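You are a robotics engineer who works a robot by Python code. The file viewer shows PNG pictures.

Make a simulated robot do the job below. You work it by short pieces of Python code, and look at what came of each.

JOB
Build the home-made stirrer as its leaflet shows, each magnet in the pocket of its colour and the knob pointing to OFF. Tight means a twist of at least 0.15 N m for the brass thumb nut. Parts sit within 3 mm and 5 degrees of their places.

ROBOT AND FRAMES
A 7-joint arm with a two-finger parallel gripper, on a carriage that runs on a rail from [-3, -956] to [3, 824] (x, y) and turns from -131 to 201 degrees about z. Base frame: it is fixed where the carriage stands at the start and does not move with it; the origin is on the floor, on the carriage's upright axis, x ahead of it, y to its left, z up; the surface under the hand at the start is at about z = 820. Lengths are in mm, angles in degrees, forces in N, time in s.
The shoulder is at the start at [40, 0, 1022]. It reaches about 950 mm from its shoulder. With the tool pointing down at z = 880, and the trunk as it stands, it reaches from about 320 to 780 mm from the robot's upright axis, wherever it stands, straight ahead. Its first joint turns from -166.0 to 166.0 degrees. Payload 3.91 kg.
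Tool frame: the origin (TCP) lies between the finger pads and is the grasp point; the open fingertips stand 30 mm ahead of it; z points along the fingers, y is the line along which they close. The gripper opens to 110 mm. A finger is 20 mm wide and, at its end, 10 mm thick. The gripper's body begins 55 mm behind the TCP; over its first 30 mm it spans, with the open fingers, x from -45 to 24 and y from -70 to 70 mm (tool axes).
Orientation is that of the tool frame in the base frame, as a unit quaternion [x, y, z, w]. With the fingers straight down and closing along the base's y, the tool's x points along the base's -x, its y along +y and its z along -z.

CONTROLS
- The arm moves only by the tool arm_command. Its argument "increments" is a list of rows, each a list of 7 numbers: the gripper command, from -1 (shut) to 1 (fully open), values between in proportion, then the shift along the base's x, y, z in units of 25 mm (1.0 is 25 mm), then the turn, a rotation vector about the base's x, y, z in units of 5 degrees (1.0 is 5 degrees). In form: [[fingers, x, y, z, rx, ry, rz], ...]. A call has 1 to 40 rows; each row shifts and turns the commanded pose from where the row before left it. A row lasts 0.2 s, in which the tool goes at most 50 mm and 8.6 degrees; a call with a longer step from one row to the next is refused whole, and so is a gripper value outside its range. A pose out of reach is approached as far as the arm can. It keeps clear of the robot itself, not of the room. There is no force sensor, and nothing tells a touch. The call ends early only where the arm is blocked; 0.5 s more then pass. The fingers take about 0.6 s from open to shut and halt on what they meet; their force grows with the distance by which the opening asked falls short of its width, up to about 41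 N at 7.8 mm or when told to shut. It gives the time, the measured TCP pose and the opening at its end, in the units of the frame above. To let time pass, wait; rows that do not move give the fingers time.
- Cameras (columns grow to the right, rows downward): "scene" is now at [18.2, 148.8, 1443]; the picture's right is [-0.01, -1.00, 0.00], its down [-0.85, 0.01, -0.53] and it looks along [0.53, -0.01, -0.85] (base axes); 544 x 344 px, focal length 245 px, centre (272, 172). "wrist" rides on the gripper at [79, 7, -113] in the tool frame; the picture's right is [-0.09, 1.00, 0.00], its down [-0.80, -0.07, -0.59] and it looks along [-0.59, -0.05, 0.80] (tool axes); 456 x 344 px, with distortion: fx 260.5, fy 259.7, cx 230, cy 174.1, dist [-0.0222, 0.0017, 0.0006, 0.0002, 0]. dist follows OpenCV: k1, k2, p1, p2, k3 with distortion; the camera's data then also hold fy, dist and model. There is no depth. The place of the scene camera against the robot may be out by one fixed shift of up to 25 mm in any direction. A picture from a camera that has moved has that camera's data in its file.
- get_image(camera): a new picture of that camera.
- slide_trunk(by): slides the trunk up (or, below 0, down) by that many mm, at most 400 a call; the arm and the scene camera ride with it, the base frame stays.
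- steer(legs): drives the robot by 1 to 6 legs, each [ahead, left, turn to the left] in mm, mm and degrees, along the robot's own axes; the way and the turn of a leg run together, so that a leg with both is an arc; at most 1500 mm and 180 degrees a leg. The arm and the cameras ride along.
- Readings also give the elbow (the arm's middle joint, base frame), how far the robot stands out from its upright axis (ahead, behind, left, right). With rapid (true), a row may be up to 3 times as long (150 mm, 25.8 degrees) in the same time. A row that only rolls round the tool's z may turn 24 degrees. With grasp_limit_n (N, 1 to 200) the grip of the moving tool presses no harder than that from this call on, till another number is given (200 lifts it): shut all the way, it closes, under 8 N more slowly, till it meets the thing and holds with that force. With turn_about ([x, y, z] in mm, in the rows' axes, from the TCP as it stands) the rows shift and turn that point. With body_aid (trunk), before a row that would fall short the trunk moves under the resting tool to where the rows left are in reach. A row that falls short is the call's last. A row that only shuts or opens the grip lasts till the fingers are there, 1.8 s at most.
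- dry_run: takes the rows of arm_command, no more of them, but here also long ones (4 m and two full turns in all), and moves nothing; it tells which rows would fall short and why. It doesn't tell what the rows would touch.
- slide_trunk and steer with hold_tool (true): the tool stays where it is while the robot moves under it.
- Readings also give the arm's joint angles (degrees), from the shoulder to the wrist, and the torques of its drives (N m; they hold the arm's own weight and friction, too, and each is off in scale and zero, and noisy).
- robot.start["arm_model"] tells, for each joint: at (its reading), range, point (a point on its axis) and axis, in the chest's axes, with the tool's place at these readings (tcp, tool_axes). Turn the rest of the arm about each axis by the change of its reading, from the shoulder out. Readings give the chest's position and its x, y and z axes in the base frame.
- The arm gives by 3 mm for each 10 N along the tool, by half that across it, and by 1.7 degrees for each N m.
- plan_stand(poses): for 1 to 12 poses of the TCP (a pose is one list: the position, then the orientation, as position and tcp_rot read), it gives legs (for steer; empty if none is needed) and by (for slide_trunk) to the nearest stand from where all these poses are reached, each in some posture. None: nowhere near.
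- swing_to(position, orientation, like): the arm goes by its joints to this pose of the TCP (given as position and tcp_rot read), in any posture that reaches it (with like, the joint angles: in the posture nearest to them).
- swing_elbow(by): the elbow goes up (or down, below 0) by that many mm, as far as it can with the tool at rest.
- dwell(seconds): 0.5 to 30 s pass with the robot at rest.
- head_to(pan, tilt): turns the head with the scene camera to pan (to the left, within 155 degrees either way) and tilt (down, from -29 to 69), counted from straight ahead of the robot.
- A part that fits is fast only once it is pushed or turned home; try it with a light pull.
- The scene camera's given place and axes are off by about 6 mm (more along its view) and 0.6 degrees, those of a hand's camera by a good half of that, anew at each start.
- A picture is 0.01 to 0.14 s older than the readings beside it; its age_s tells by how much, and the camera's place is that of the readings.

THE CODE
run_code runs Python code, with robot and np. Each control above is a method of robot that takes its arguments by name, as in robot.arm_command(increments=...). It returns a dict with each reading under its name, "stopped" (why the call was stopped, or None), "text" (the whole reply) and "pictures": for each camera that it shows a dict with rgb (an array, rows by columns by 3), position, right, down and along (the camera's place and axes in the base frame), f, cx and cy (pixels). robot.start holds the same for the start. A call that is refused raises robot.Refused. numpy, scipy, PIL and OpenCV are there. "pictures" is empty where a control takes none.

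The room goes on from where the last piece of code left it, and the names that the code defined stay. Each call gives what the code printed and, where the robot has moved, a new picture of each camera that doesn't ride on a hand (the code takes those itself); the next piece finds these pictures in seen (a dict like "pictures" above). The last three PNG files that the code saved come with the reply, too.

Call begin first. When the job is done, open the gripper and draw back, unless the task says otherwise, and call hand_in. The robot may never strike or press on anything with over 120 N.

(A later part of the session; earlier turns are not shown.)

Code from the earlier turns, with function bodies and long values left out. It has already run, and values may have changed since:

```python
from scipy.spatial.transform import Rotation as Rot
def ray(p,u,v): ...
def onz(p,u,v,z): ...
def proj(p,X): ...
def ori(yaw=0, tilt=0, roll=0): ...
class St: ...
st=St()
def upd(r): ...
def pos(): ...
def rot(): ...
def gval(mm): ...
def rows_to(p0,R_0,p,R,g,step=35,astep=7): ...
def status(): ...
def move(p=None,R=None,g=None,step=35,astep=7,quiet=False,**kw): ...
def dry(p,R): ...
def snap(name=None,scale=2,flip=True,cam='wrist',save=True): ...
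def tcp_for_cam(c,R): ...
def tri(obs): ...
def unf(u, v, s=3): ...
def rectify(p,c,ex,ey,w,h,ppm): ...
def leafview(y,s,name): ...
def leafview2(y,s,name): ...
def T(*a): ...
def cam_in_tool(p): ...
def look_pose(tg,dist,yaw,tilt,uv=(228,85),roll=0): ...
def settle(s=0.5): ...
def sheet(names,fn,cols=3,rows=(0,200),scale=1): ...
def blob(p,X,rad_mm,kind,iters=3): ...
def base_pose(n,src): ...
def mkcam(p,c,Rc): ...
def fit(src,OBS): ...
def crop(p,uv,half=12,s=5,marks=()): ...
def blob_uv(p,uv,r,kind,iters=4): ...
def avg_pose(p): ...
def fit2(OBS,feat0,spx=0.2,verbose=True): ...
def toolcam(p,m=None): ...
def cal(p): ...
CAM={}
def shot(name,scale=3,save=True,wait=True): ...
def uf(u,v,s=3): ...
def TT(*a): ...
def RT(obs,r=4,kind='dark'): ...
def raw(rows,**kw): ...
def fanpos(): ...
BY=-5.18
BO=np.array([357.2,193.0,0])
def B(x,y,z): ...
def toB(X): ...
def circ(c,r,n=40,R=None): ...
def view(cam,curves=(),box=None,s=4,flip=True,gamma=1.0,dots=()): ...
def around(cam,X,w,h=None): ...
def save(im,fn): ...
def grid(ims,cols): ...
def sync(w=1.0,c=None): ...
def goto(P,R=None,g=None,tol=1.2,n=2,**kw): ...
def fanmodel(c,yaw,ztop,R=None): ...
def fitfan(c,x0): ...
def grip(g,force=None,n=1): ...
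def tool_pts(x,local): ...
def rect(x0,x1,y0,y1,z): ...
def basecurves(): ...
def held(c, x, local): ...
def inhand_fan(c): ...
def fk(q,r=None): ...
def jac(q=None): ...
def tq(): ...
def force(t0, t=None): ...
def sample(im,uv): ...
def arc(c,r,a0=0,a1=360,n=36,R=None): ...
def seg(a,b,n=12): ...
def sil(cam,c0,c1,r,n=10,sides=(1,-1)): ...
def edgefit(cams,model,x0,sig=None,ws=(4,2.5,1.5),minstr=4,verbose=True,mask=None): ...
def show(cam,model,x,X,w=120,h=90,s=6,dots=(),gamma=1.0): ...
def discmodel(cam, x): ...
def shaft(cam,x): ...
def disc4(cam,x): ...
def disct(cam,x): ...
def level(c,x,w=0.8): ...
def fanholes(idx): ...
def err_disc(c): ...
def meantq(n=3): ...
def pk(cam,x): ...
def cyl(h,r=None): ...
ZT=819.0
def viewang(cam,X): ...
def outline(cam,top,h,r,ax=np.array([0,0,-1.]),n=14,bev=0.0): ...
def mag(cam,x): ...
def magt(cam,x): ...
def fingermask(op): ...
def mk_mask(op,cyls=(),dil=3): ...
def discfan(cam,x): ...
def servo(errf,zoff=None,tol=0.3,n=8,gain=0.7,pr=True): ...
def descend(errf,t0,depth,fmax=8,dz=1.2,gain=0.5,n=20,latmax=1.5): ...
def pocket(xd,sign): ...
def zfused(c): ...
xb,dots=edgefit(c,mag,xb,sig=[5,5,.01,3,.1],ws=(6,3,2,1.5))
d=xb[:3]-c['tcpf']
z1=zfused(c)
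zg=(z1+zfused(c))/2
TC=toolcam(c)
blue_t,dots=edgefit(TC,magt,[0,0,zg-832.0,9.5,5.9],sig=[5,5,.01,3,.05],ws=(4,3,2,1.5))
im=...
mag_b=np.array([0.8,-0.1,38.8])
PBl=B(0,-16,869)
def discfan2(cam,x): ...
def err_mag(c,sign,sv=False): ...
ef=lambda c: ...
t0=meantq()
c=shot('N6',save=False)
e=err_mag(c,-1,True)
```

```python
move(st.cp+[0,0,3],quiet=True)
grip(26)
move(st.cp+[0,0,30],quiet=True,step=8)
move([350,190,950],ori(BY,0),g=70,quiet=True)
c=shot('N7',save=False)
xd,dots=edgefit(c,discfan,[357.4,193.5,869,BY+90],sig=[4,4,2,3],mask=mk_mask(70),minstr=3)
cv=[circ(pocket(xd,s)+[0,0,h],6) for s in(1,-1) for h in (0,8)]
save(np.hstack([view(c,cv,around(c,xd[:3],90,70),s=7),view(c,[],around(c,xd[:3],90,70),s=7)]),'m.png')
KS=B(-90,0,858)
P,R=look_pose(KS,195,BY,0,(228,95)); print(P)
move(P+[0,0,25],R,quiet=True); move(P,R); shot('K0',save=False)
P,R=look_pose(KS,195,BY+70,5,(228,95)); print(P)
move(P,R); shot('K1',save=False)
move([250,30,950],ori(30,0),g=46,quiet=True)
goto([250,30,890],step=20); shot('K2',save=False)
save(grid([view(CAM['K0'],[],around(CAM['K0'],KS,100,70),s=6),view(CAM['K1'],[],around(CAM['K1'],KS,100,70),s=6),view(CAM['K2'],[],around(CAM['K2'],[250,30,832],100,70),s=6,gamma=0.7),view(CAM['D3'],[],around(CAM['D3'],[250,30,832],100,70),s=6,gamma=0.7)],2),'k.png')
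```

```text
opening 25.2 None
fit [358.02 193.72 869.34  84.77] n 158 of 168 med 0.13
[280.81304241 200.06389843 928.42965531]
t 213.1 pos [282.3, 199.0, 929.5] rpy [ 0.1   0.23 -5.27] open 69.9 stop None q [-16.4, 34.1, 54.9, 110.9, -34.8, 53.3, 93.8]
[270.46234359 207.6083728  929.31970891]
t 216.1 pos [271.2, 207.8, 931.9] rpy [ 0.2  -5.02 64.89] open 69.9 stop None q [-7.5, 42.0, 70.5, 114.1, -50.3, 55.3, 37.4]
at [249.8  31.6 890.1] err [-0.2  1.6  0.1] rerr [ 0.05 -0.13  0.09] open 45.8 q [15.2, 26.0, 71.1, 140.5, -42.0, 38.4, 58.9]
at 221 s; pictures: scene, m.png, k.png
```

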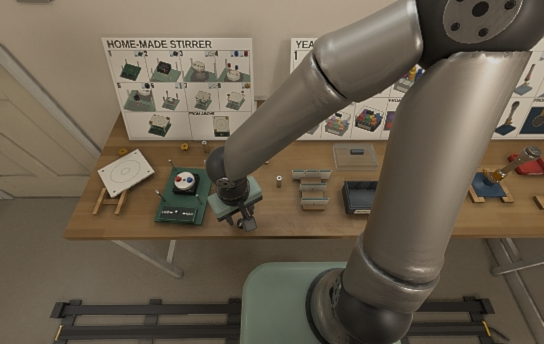

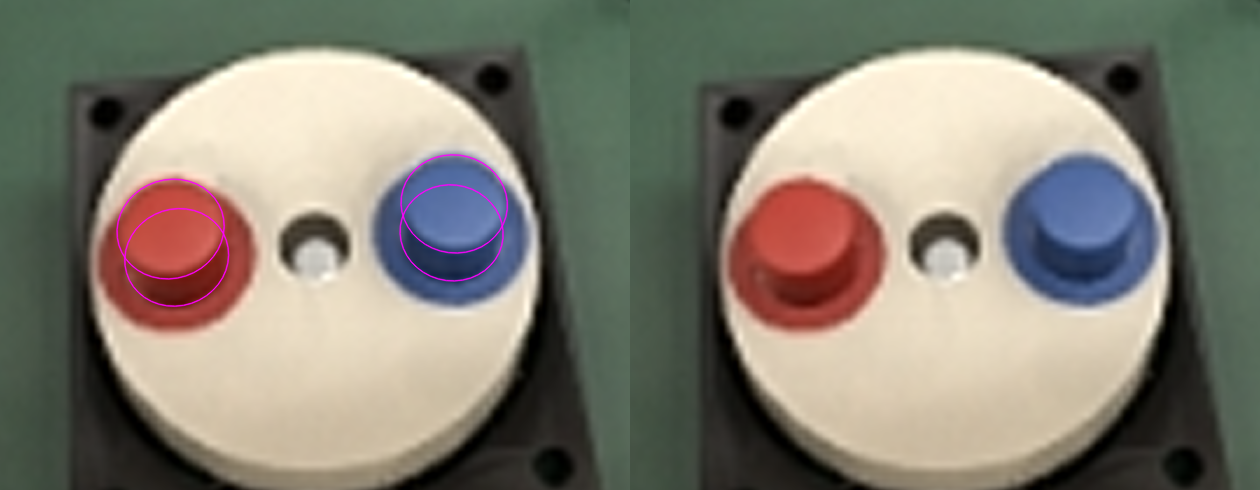

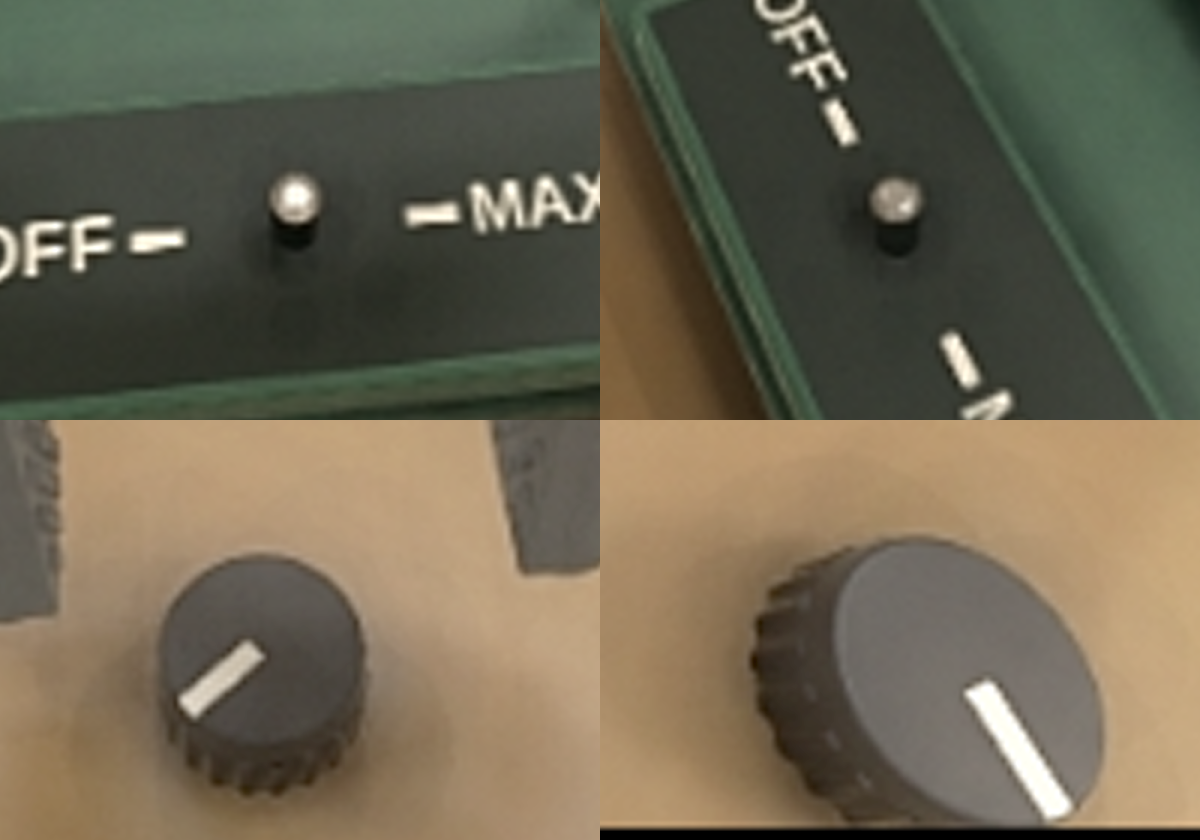

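```python
def bar(c,yaw,r0,r1,w,R=None):
    d=np.array([np.cos(np.radians(yaw)),np.sin(np.radians(yaw)),0]); n=np.array([-d[1],d[0],0]); c=np.array(c,float)
    if R is not None: d=R.apply(d); n=R.apply(n)
    return [seg(c+d*(r0+.8)+s*n*w/2,c+d*(r1-.8)+s*n*w/2,6) for s in(1,-1)]+[seg(c+d*r-n*w*.2,c+d*r+n*w*.2,2) for r in (r0,r1)]
def knobm(cam,x):
    a=viewang(cam,x[:3])
    return [arc(x[:3],x[4],a+95,a+265,20),arc(x[:3],x[4]-.4,a-80,a+80,12)]+bar(x[:3],x[3],x[5],x[6],2.6)
print(tri([(CAM['K2'],*(np.array(around(CAM['K2'],[250,30,832],100,70)[2:])-np.array([262/6,(648-420)/6]))),(CAM['D3'],*(np.array(around(CAM['D3'],[250,30,832],100,70)[2:])-np.array([372/6,(680-420)/6])))]))
xk,dots=edgefit([CAM[n] for n in ['K2','D3','N0','C5','C7','A2']],knobm,[249.5,31.5,837,160,12.5,0.5,11.5],sig=[5,5,3,20,1,2,2],ws=(6,4,2,1.5))
ims=[show(CAM[n],knobm,xk,xk[:3],70,60,6,dots[i]) for i,n in enumerate(['K2','D3','N0'])]
def panel(cam,x): # x,y,zpanel,yaw,r0,r1,w,ztop
    return bar(x[:3],x[3]+90,x[4],x[5],x[6])+bar(x[:3],x[3]-90,x[4],x[5],x[6])+[arc([x[0],x[1],x[7]-.5],3,n=14)]
xq,dots=edgefit([CAM[n] for n in ['K0','K1','D4','D6','N0','C3','C4','C9','C6']],panel,[*B(-90,0,847),BY,14,21,2.5,857],sig=[5,5,3,3,2,2,1,3],ws=(5,3,2,1.5)); print(toB(xq[:3]))
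ims+=[show(CAM[n],panel,xq,xq[:3],70,60,6,dots[i]) for i,n in enumerate(['K0','K1','D4'])]
save(grid(ims,3),'k.png')
```

```text
(array([244.652077  ,  31.75168256, 837.13948901]), [0.33, 0.33])
fit [2.4494e+02 3.1980e+01 8.3596e+02 1.5835e+02 1.1870e+01 8.1000e-01
 1.1500e+01] n 242 of 288 med 0.18
fit [267.9  201.31 848.29  -5.2   14.23  20.77   2.22 859.55] n 400 of 414 med 0.15
[-8.96808781e+01  2.09487664e-01  8.48289832e+02]
at 221 s; pictures: k.png
```

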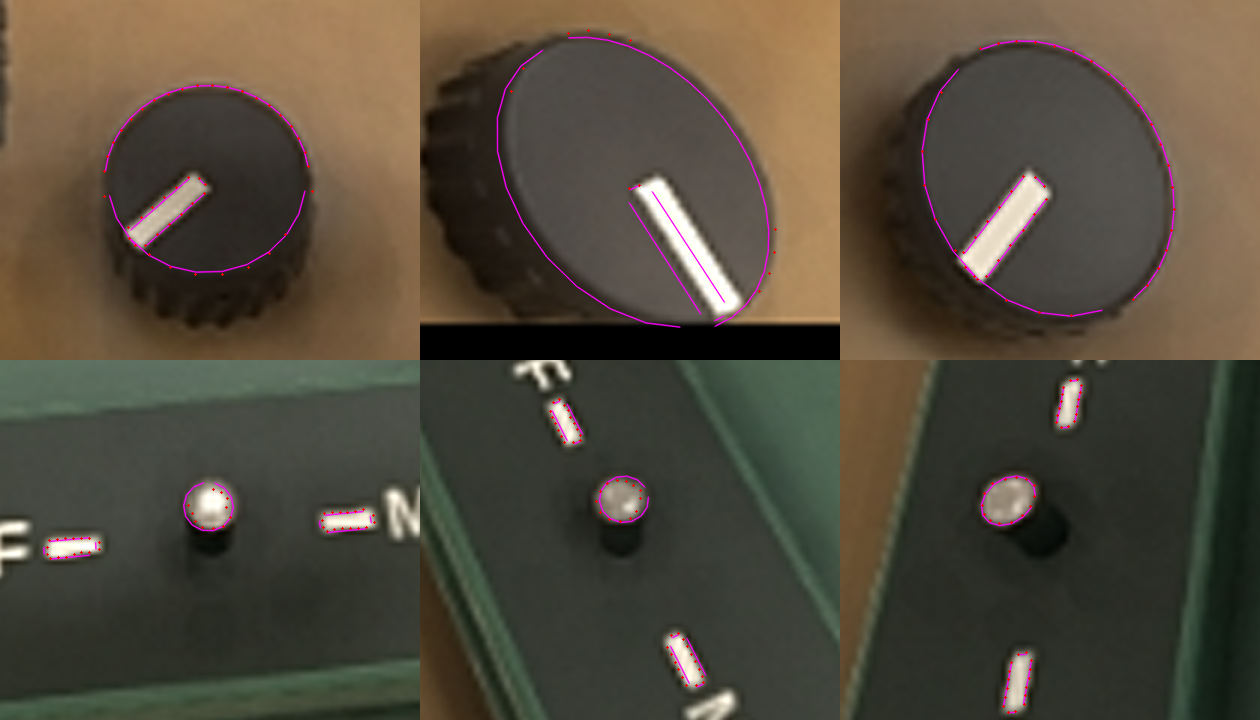

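```python
move([245,32,900],ori(95,0),quiet=True); shot('K3',save=False)
goto([245,32,885],ori(158.4,0),g=42); c=shot('K4',save=False)
xk,dots=edgefit([CAM[n] for n in ['K2','K3','K4','N0']],knobm,xk,sig=[5,5,3,20,1,2,2],ws=(5,3,2,1.5))
def knob4(cam,x): return knobm(cam,np.r_[x[:2],xk[2],x[2],xk[4:]])
x1,dots=edgefit(c,knob4,xk[[0,1,3]]); d=x1[:2]-c['tcpf'][:2]; print(d)
assert np.linalg.norm(d)<4
move(st.cp+[d[0],d[1],853.5-zfused(c)],step=8,quiet=True)
c=shot('K5',save=False); z1=zfused(c); x1,dots=edgefit(c,knob4,x1); print(c['tcpf'],st.r['joint angles'])
grip(0,35)
c=shot('K6',save=False); zg=(z1+zfused(c))/2; print(z1,zg)
move(st.cp+[0,0,30],step=10,quiet=True)
c=shot('K7',save=False); TC=toolcam(c)
def knobt(cam,x):
    return [arc(x[:3],xk[4],125,235,16),arc(x[:3],xk[4]-.4,-55,55,12)]+bar(x[:3],x[3],xk[5],xk[6],2.6)
knob_t,dots=edgefit(TC,knobt,[0,0,zg-xk[2],180],sig=[5,5,.01,10],ws=(4,3,2,1.5),minstr=2)
im=view(TC,[a for a,b in knobt(TC,knob_t)]+[(circ([knob_t[0],knob_t[1],zg-ZT],12),1)],around(TC,[0,0,25],80,70),s=8,dots=dots[0],gamma=.6)
save(np.hstack([im,view(TC,[],around(TC,[0,0,25],80,70),s=8,gamma=.6)]),'m.png')
```

```text
at [244.8  31.8 884.8] err [-0.2 -0.2 -0.2] rerr [0.09 0.22 0.15] open 41.6 q [21.7, 54.2, 88.7, 141.0, -66.3, 62.2, -45.8]
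fit [245.33  31.57 834.19 157.61  11.94   0.94  11.7 ] n 150 of 192 med 0.28
fit [244.44  30.61 157.57] n 47 of 48 med 0.14
[-0.4561748  -1.16404747]
fit [243.7   31.27 157.37] n 46 of 48 med 0.14
[242.67574121  33.10608251 853.09812988] [18.1, 56.2, 82.3, 142.0, -72.6, 59.4, -41.8]
opening 23.6 None
852.9204902113028 853.0183266324684
fit [  1.72  -0.    18.83 180.56] n 44 of 44 med 0.1
at 232 s; pictures: scene, m.png
```

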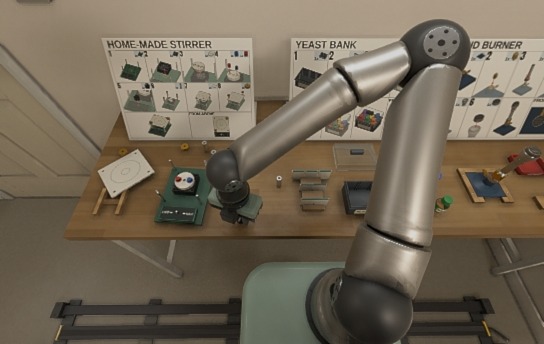

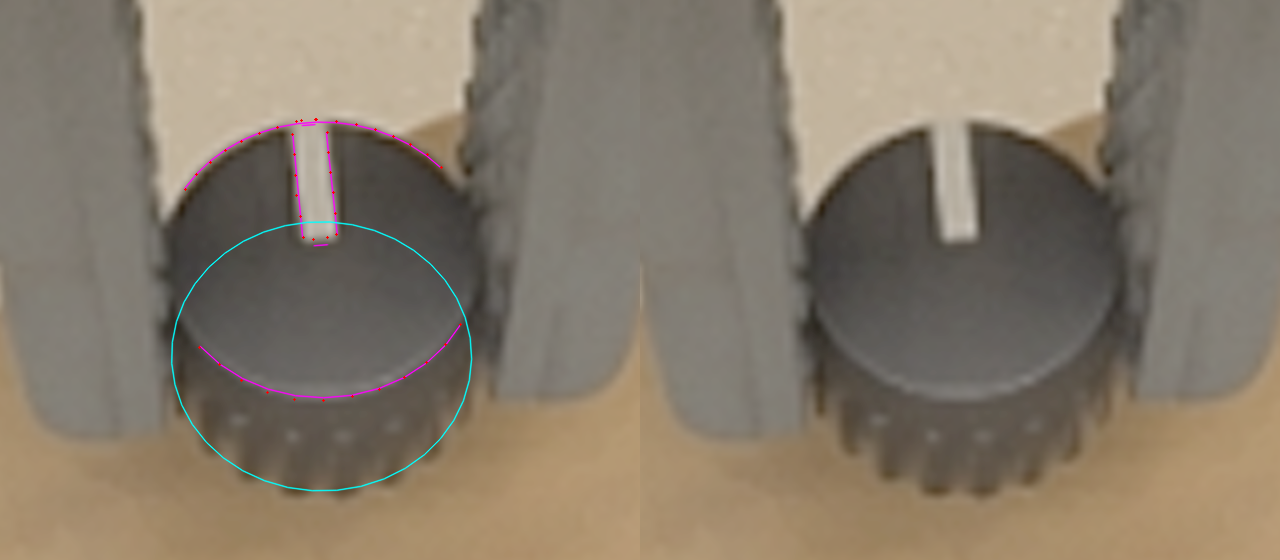

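```python
def prect(o,yaw,x0,x1,y0,y1,n=(10,16)):
    R=Rot.from_euler('z',yaw,degrees=True); f=lambda x,y:np.array(o)+R.apply([x,y,0])
    return [seg(f(x0+2,y0),f(x1-2,y0),n[0]),seg(f(x0+2,y1),f(x1-2,y1),n[0]),seg(f(x0,y0+2),f(x0,y1-2),n[1]),seg(f(x1,y0+2),f(x1,y1-2),n[1])]
def panel2(cam,x): # x,y,z,yaw, x0,x1,hy
    return bar(x[:3],x[3]+90,14.2,20.8,2.2)+bar(x[:3],x[3]-90,14.2,20.8,2.2)+prect(x[:3],x[3],x[4],x[5],-x[6],x[6])
print(toB(onz(CAM['D4'],*uf(273,178),848)),toB(onz(CAM['D4'],*uf(406,172),848)),toB(onz(CAM['D4'],*uf(188,541),848)),toB(onz(CAM['D4'],*uf(360,527),848)))
ims=[];S=[]
for n in ['K0','K1','D4','D7','C8','C3']:
    x,dots=edgefit(CAM[n],panel2,[267.9,201.3,848,BY,-18,18,43],sig=[3,3,1,1,3,3,3],ws=(4,2.5,1.5),mask=mk_mask(70 if n[0]!='C' else 110)); S.append(x)
    ims.append(show(CAM[n],panel2,x,x[:3],150,150,3,dots[0]))
save(grid(ims,3),'k.png')
knob_b=np.array([1.95,0,34.0])
move([245,32,945],quiet=True)
move([268,202,945],ori(BY+90+0.56,0),quiet=True)
goto([268,203,858.5+34+12],step=15)
c=shot('K8')
```

```text
[-107.48293952   45.61628315  848.        ] [-71.29673536  44.03960875 848.        ] [-106.97470533  -43.87773267  848.        ] [-71.62261846 -44.2720706  848.        ]
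fit [268.15 200.89 847.94  -5.14 -17.78  17.87  44.8 ] n 84 of 84 med 0.08
fit [267.62 201.6  848.02  -5.23 -17.81  17.78  44.76] n 84 of 84 med 0.05
fit [267.94 201.41 848.31  -5.14 -18.05  17.84  44.72] n 71 of 84 med 0.05
fit [267.77 201.54 848.02  -5.17 -18.05  17.88  44.81] n 74 of 84 med 0.07
fit [267.88 201.08 848.1   -5.28 -18.08  19.82  44.79] n 84 of 84 med 0.07
fit [267.87 201.32 848.3   -5.22 -18.06  19.71  44.85] n 73 of 84 med 0.06
at [267.2 202.6 904.7] err [-0.8 -0.4  0.2] rerr [0.23 0.14 0.16] open 23.6 q [-10.9, 45.1, 67.0, 113.0, -50.2, 57.7, 16.8]
at 237 s; pictures: scene, k.png, K8.png
```

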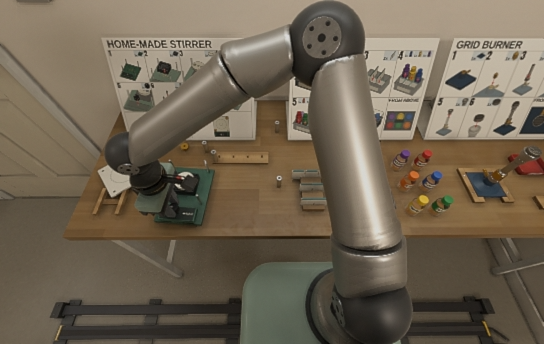

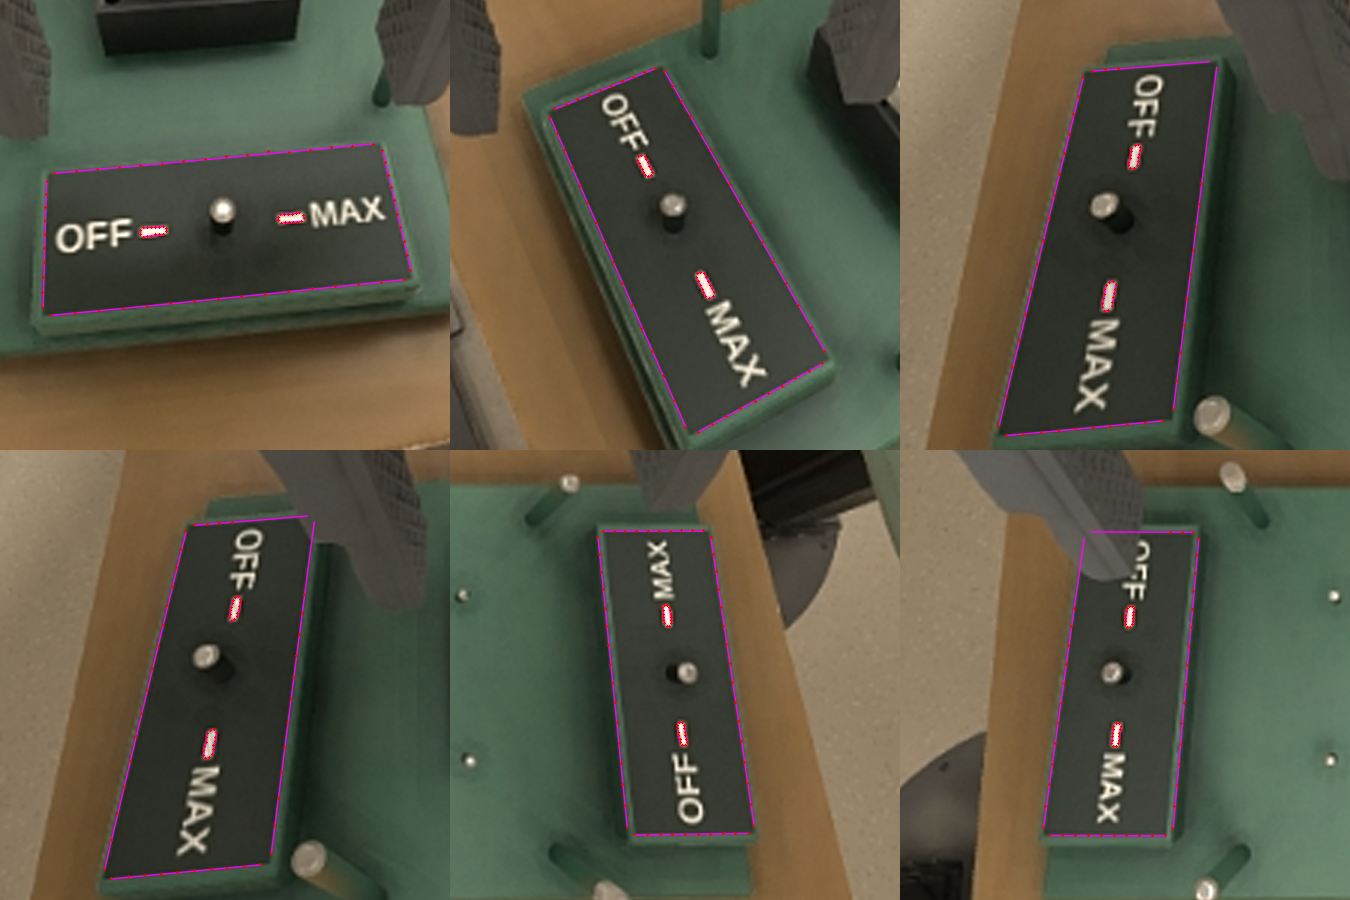

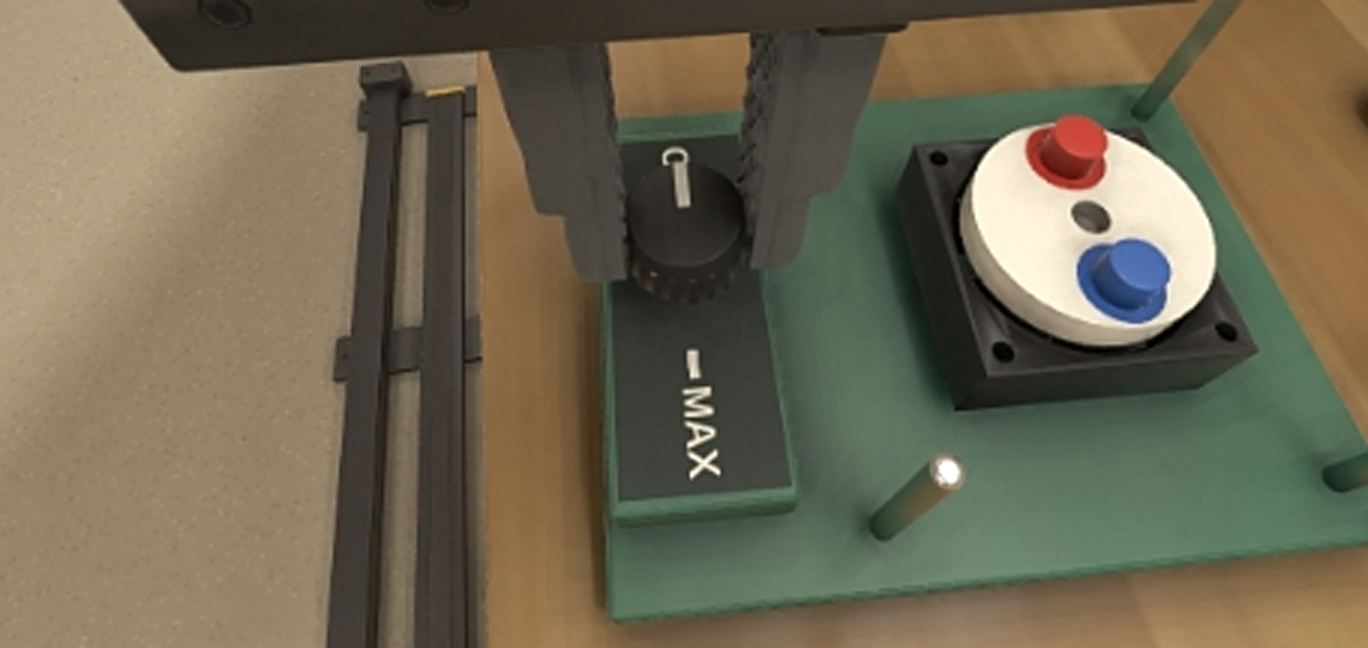

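```python
def Bp(x,a,b,z): # point of the base for base pose x=(dx,dy,dz,dyaw)
    return BO+[x[0],x[1],x[2]]+Rot.from_euler('z',BY+x[3],degrees=True).apply([a,b,0])+[0,0,z]
FO=np.zeros(3)
def basem(cam,x,fo=None):
    fo=FO if fo is None else fo
    o=Bp(x,-90,0,848); yaw=BY+x[3]
    m=bar(o,yaw+90,14.2,20.8,2.2)+bar(o,yaw-90,14.2,20.8,2.2)+prect(o,yaw,-17.9,17.9,-44.8,44.8)
    f=Bp(x,fo[0],fo[1],858+fo[2])
    m+=fanholes([0,1,2,3])(cam,np.r_[f,yaw])+[arc(f+[0,0,11],26,n=40),arc(f+[0,0,11],4,n=12)]
    return m
for n,op in [('D7',68),('K8',24),('D6',52)]:
    x,dots=edgefit(CAM[n],lambda c,x:basem(c,x[:4],x[4:]),np.zeros(7),sig=[2,2,1,.5,1,1,.5],mask=mk_mask(op,[(knob_b,13,18,34)] if n=='K8' else []))
    if n=='D7': FO=x[4:].copy()
def locate(c,mask,x0=np.zeros(4),verbose=False,sig=(2,2,1.5,.3),model=None):
    return edgefit(c,model or basem,x0,sig=sig,mask=mask,verbose=verbose,minstr=3)
kmask=mk_mask(24,[(knob_b,13,18,34)])
def ek(c):
    x,_=locate(c,kmask); return Bp(x,-90,0,858.5)-(c['tcpf']+c['Rf'].apply(knob_b))
e=ek(CAM['K8']); print(e)
move(st.cp+[e[0],e[1],e[2]+4],quiet=True,step=3)
servo(ek,3.5,tol=0.5,n=4); t0=meantq()
e,F=descend(ek,t0,12,fmax=8,dz=1.3)
c=shot('K9',save=False); x,dots=locate(c,kmask,verbose=True)
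save(view(c,[a for a,b in basem(c,x)],s=3,dots=dots[0]),'K9.png')
kt,_=edgefit(toolcam(c),knobt,knob_t,sig=[5,5,.01,10],ws=(4,3,2,1.5),minstr=2)
```

```text
fit [ 0.2   0.42  0.12  0.02  0.36  0.86 -0.29] n 177 of 192 med 0.11
fit [-0.35  0.59 -0.36  0.11  0.6   0.79 -0.16] n 149 of 192 med 0.16
fit [-0.06 -0.49 -0.26 -0.04 -0.57  1.03 -0.51] n 155 of 192 med 0.13
[  0.56419229   0.40003502 -12.16730815]
servo [-0.36  0.02 -5.66]
servo [-1.48  0.16 -3.51]
servo [-0.21  0.16 -3.4 ]
z 894.8 e [ 0.17  0.16 -3.32] F [-0.  -0.1  0.4]
z 893.5 e [ 0.1   0.21 -2.37] F [ 0.2 -0.2  1.1]
z 892.2 e [ 0.22 -0.29 -0.48] F [ 0.1  1.  -0.7]
z 890.9 e [-0.03 -0.18  0.54] F [ 0.4 -0.1  0.8]
z 889.6 e [-0.05 -0.16  1.62] F [ 0.6 -0.1  0.5]
z 888.3 e [-0.02 -0.27  3.75] F [0.3 0.1 0.4]
z 887.0 e [ 0.1  -0.75  4.56] F [-0.1 -1.3 -0.3]
z 885.7 e [-0.03 -0.69  5.93] F [-2.1 -0.4 -0.2]
z 884.4 e [-0.19 -0.65  7.29] F [-0.1 -0.8  1.9]
z 883.1 e [-0.18 -0.59  8.31] F [ 0.  -0.1  0.4]
z 881.8 e [-0.15 -0.56  9.36] F [0.2 0.1 0.4]
z 880.5 e [-0.14 -0.53 10.48] F [-0.3 -1.2  5.4]
z 879.2 e [ 0.13 -0.38 10.64] F [ 0.6 -1.6  9.2]
fit [ 0.41 -0.24 -0.02  0.02] n 136 of 192 med 0.19
fit [1.7100e+00 5.0000e-02 1.8830e+01 1.8113e+02] n 44 of 44 med 0.2
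at 246 s; pictures: scene, K9.png
```

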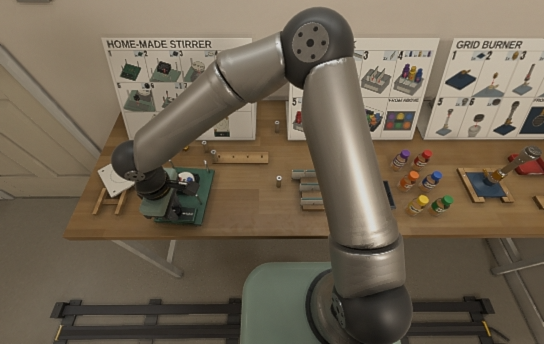

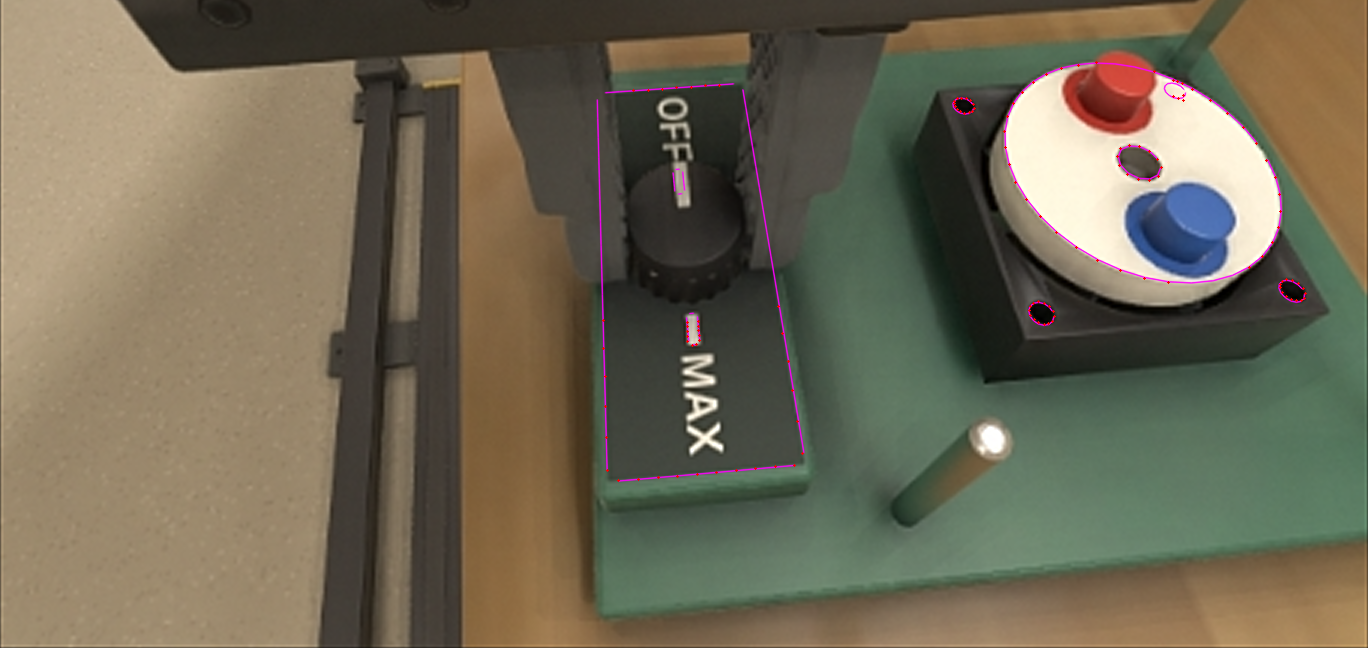

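```python
def probe(ef,t0,dzs):
    for dz in dzs:
        move(st.cp+[0,0,dz],quiet=True,step=1.5); c=cal(snap(save=False))
        print('z',st.cp[2].round(1),'e',ef(c).round(2),'F',force(t0)[:3].round(1))
probe(ek,t0,[-2,-2,5,1.5,1.5,1.5,-3,-3,-2.5,4.5])
grip(42)
move(st.cp+[0,0,30],quiet=True,step=8)
c=shot('K10',save=False); x,dots=locate(c,mk_mask(42),verbose=True)
xk2,dots=edgefit(c,knobm,np.r_[Bp(x,-90,0,863.5),84.8,xk[4:]],sig=[3,3,.01,10,.01,.1,.1],minstr=2); print(xk2[:3]-Bp(x,-90,0,863.5))
save(view(c,[],s=3,gamma=.8),'K10.png')
```

```text
z 877.2 e [ 0.11 -0.37 10.61] F [ 0.4 -1.9 12. ]
z 875.2 e [ 0.07 -0.36 10.65] F [ 0.7 -3.4 20.4]
z 880.2 e [ 0.02 -0.37 10.76] F [0.1 0.6 3.2]
z 881.7 e [ 0.03 -0.36 10.72] F [0.1 1.1 0.5]
z 883.2 e [ 0.03 -0.34 10.65] F [ 0.2  2.2 -5.4]
z 884.7 e [ 0.21 -0.44  7.21] F [-0.4  0.4 -0.5]
z 881.7 e [ 0.46 -0.37 10.28] F [3.2 0.6 0.3]
z 878.7 e [ 0.44 -0.53 11.01] F [ 1.1 -0.2  6.2]
z 876.2 e [ 0.35 -0.67 11.44] F [ 3.2 -4.5 15.6]
z 880.7 e [ 0.31 -0.68 11.15] F [ 1.2 -1.4  1.5]
opening 42.6 None
fit [-0.23 -0.52 -0.01 -0.11] n 162 of 192 med 0.16
fit [267.17 201.31 863.49  84.62  11.94   1.02  11.78] n 46 of 48 med 0.16
[-1.83306443e-01  5.32964004e-01  2.32388899e-04]
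at 255 s; pictures: scene, K10.png
```

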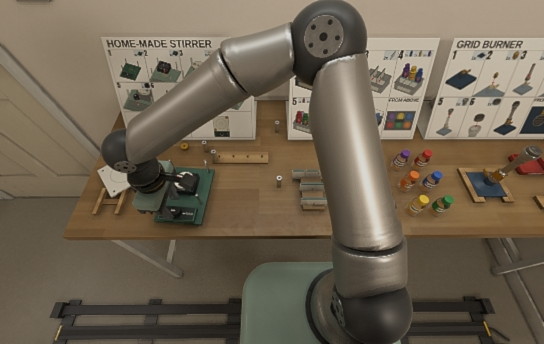

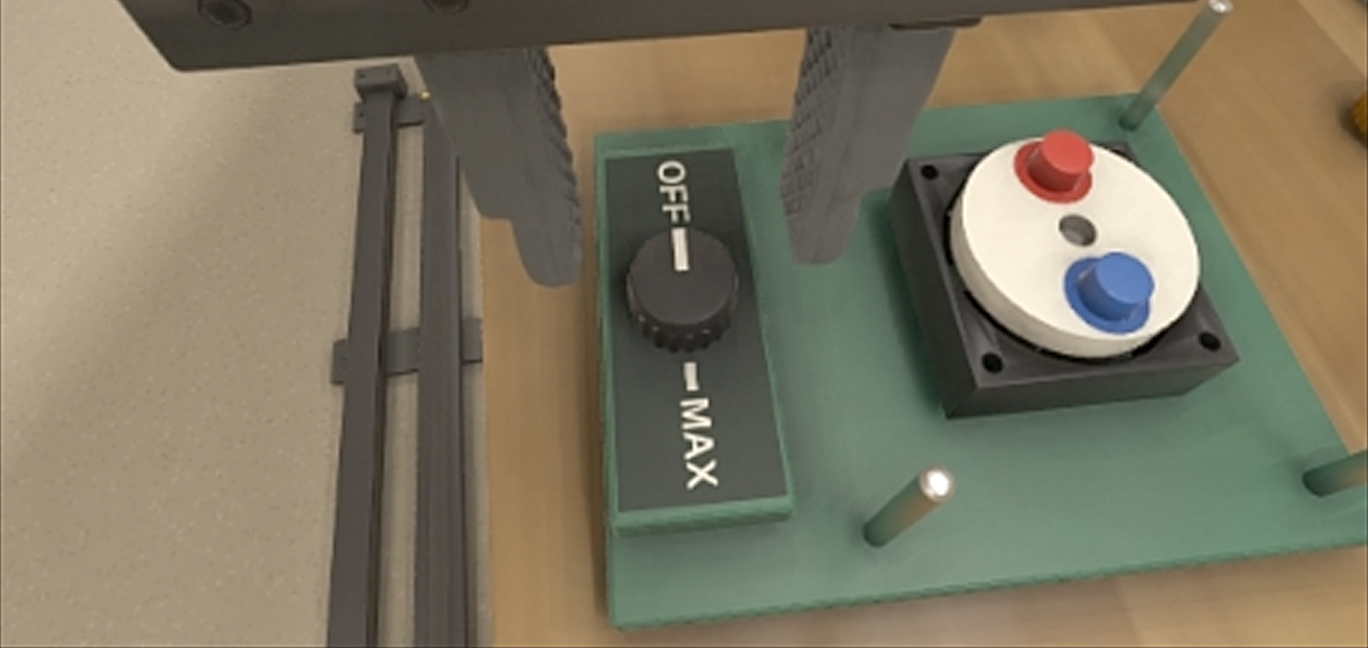

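```python
grip(0,20)
kp=Bp(x,-90,0,863.5); d=kp-c['tcpf']
move(st.cp+[d[0],d[1],d[2]+30+3],quiet=True,step=6); t0=meantq()
for i in range(10):
    move(st.cp+[0,0,-1.5],quiet=True,step=1.5); F=force(t0); cc=cal(snap(save=False))
    print(cc['tcpf'].round(1),F[:3].round(1))
    if F[2]>22: break
move(st.cp+[0,0,60],quiet=True,step=10)
def spm(cam,x): return [arc(x[:3],x[3],n=24),arc(x[:3],x[4],n=16)]
SP={}
SP[4],dots=edgefit([CAM[n] for n in ['A3','M0','T0']],spm,[364.5,-72,864,7,3.7],sig=[5,5,3,1,1],ws=(8,5,3,1.5))
print(TT(('D7',1287,325),('D4',1319,300),('P0',1291,74),('T0',657,728)),TT(('D7',1234,519),('D4',1271,501),('T0',751,814),('A3',367,456)))
move([364.5,-72,960],ori(60,0),g=36,quiet=True)
goto([364.5,-72,915],step=15); c=shot('S0')
```

```text
opening 0.0 None
[267.4 200.1 896.1] [-0.3 -0.9  0.9]
[267.5 200.9 895.5] [0.6 0.3 0.7]
[267.4 200.8 895.5] [ 3.1 -0.7  7.4]
[267.3 200.8 894.9] [ 2.7 -2.  12.4]
[267.3 200.8 894.9] [-0.6 -2.6 15.2]
[267.4 200.8 894.9] [ 0.  -3.6 19.2]
[267.3 200.1 895.6] [-2.7 -6.6 24. ]
fit [363.55 -73.14 861.52   3.67   3.68] n 97 of 120 med 0.17
(array([494.04745816, 157.80644875, 865.53614811]), [0.33, 0.19, 0.31, 0.38]) (array([452.05710472, 122.73594374, 873.92311958]), [0.23, 0.12, 0.43, 0.4])
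at [364.4 -71.8 915.4] err [-0.1  0.2  0.4] rerr [0.21 0.15 0.16] open 36.1 q [43.9, 33.6, 78.3, 133.1, -45.3, 49.2, 5.3]
at 267 s; pictures: scene, S0.png
```

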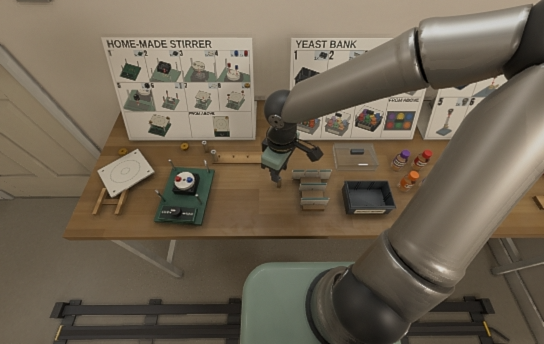

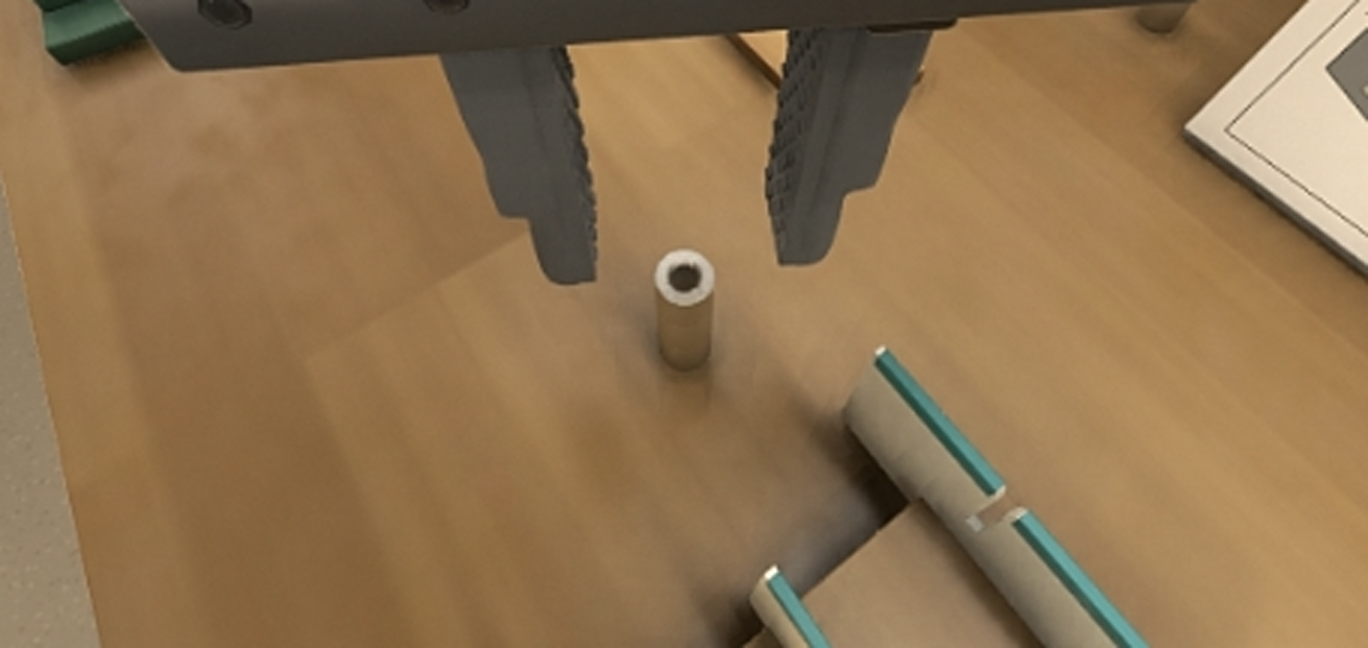

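```python
print('divider',tri([(CAM['S0'],*uf(881,351)),(CAM['A3'],*unf(1042,588))]),tri([(CAM['S0'],*uf(773,571)),(CAM['A3'],*unf(1125,713))]))
def spm2(cam,x): # x,y,ztop,ro,ri,h
    a=viewang(cam,x[:3])
    return [arc(x[:3],x[3],n=24),arc(x[:3],x[4],n=16),arc(x[:3]-[0,0,x[5]],x[3],a-60,a+60,8)]+sil(cam,x[:3]-[0,0,8],x[:3]-[0,0,x[5]-2],x[3],n=8)
X0=tri([(CAM['S0'],*uf(685,277)),(CAM['M0'],*uf(1195,548)),(CAM['A3'],*unf(938,663))]); print(X0)
ims=[]
for n in ['S0','M0']:
    t=onz(CAM[n],*(uf(685,277) if n=='S0' else uf(1195,548)),865)
    xs,dots=edgefit(CAM[n],spm2,[*t,7,3.7,46],sig=[3,3,.01,1,1,3],ws=(3,2,1.5),minstr=2)
    ims.append(show(CAM[n],spm2,xs,xs[:3]-[0,0,20],80,60,8,dots[0]))
save(np.hstack(ims),'m.png')
```

```text
divider (array([ 386.19681267, -112.13768721,  869.877836  ]), [0.44, 0.44]) (array([ 341.48759297, -130.90482064,  870.59486239]), [0.46, 0.46])
(array([363.744246  , -72.12679139, 863.95338571]), [0.66, 0.62, 0.33])
fit [363.99 -72.34 865.     6.94   3.73  45.38] n 62 of 64 med 0.18
fit [363.38 -71.09 865.     6.84   3.98  46.45] n 60 of 64 med 0.19
at 267 s; pictures: m.png
```

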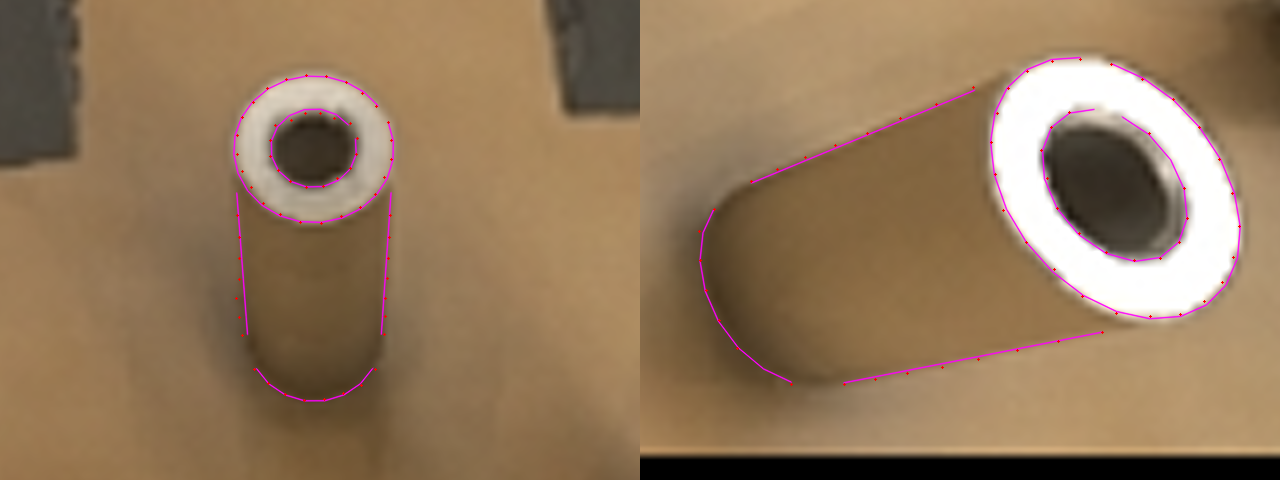

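```python
HS=45.5
def sptop(cam,x): return [arc(x[:3],7,n=24),arc(x[:3],3.8,n=16)]
def findtop(c,X,w=(6,4,2,1.5),verbose=True):
    return edgefit(c,sptop,X,sig=[5,5,.01],ws=w,minstr=6,verbose=verbose)[0]
def pick_spacer(X,op=28,lift=45,over=20):
    X=np.array(X,float); c=shot('tmp',save=False); X1=findtop(c,X)
    assert np.linalg.norm(X1-X)<4, 'moved'
    off=st.cR.apply([0,0,30-over])
    d=X1-off-c['tcpf']
    move(st.cp+[d[0],d[1],d[2]+over+4],g=op,step=10,quiet=True)
    c=shot('tmp',save=False); X1=findtop(c,X1); d=X1-off-c['tcpf']; print(d.round(2))
    assert np.linalg.norm(d[:2])<4, 'moved'
    move(st.cp+[d[0]*.8,d[1]*.8,d[2]],step=8,quiet=True)
    c=shot('tmp',save=False); z1=zfused(c); X2=findtop(c,X1); print((X2-off-c['tcpf']).round(2))
    grip(0,25)
    c=shot('tmp2',save=False); zg=(z1+zfused(c))/2
    X2=edgefit(c,sptop,np.r_[X2[:2],X[2]+c['tcpf'][2]-zg],sig=[5,5,.01],ws=(3,2,1.5),minstr=6)[0]
    top_t=c['Rf'].inv().apply(X2-c['tcpf']); ax_t=c['Rf'].inv().apply([0,0,-1])
    move(st.cp+[0,0,lift],step=10,quiet=True)
    print('top in tool',top_t.round(2),'axis',ax_t.round(3))
    return top_t,ax_t
def held_sp(c,top_t,ax_t,fn='m.png'):
    tc=toolcam(c)
    def m(cam,x):
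        top=np.array([x[0],x[1],top_t[2]]); ax=ax_t+[x[2]/HS,x[3]/HS,0]; ax/=np.linalg.norm(ax)
        R=Rot.align_vectors([ax],[[0,0,1]])[0]
        return [arc(top,7,120,240,12,R),arc(top,7,-60,60,12,R),arc(top,3.8,n=16,R=R),arc(top+ax*(HS-.3),7,-70,70,12,R)]+sil(cam,top+ax*(HS-9),top+ax*(HS-1),7,n=4)
    x,dots=edgefit(tc,m,[top_t[0],top_t[1],0,0],sig=[2,2,1,.3],ws=(3,2,1.5),minstr=3)
    save(np.hstack([show(tc,m,x,top_t+ax_t*20,70,80,8,dots[0]),view(tc,[],around(tc,top_t+ax_t*20,70,80),s=8)]),fn)
    top=np.array([x[0],x[1],top_t[2]]); ax=ax_t+[x[2]/HS,x[3]/HS,0]; ax/=np.linalg.norm(ax)
    return top,ax
top_t,ax_t=pick_spacer([364,-72.3,864.5])
move([364,-72,990],quiet=True)
pr=B(-52,-52,0)
move([pr[0],pr[1],990],ori(BY+90,0),quiet=True)
goto([pr[0],pr[1],885+top_t[2]+HS+15],step=15)
c=shot('S1')
top2,ax2=held_sp(c,top_t,ax_t); print(top2,ax2)
```

```text
fit [364.17 -72.1  864.5 ] n 40 of 40 med 0.19
fit [364.7  -72.03 864.5 ] n 39 of 40 med 0.21
[  0.57  -0.18 -25.34]
fit [364.76 -70.92 864.5 ] n 39 of 40 med 0.29
[0.65 0.39 1.42]
opening 13.2 None
fit [364.11 -70.54 864.82] n 35 of 40 med 0.31
top in tool [-0.63  0.37  8.2 ] axis [ 0.003 -0.004  1.   ]
at [301.1 146.2 952.7] err [ 0.4  0.3 -1. ] rerr [ 0.16  0.34 -0.13] open 13.2 q [3.2, 37.8, 73.2, 116.0, -42.4, 59.6, 6.0]
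fit [-1.04 -0.22  0.41  0.25] n 51 of 60 med 0.28
[-1.03690429 -0.22432459  8.20178116] [0.01259186 0.00163452 0.99991938]
at 279 s; pictures: scene, S1.png, m.png
```

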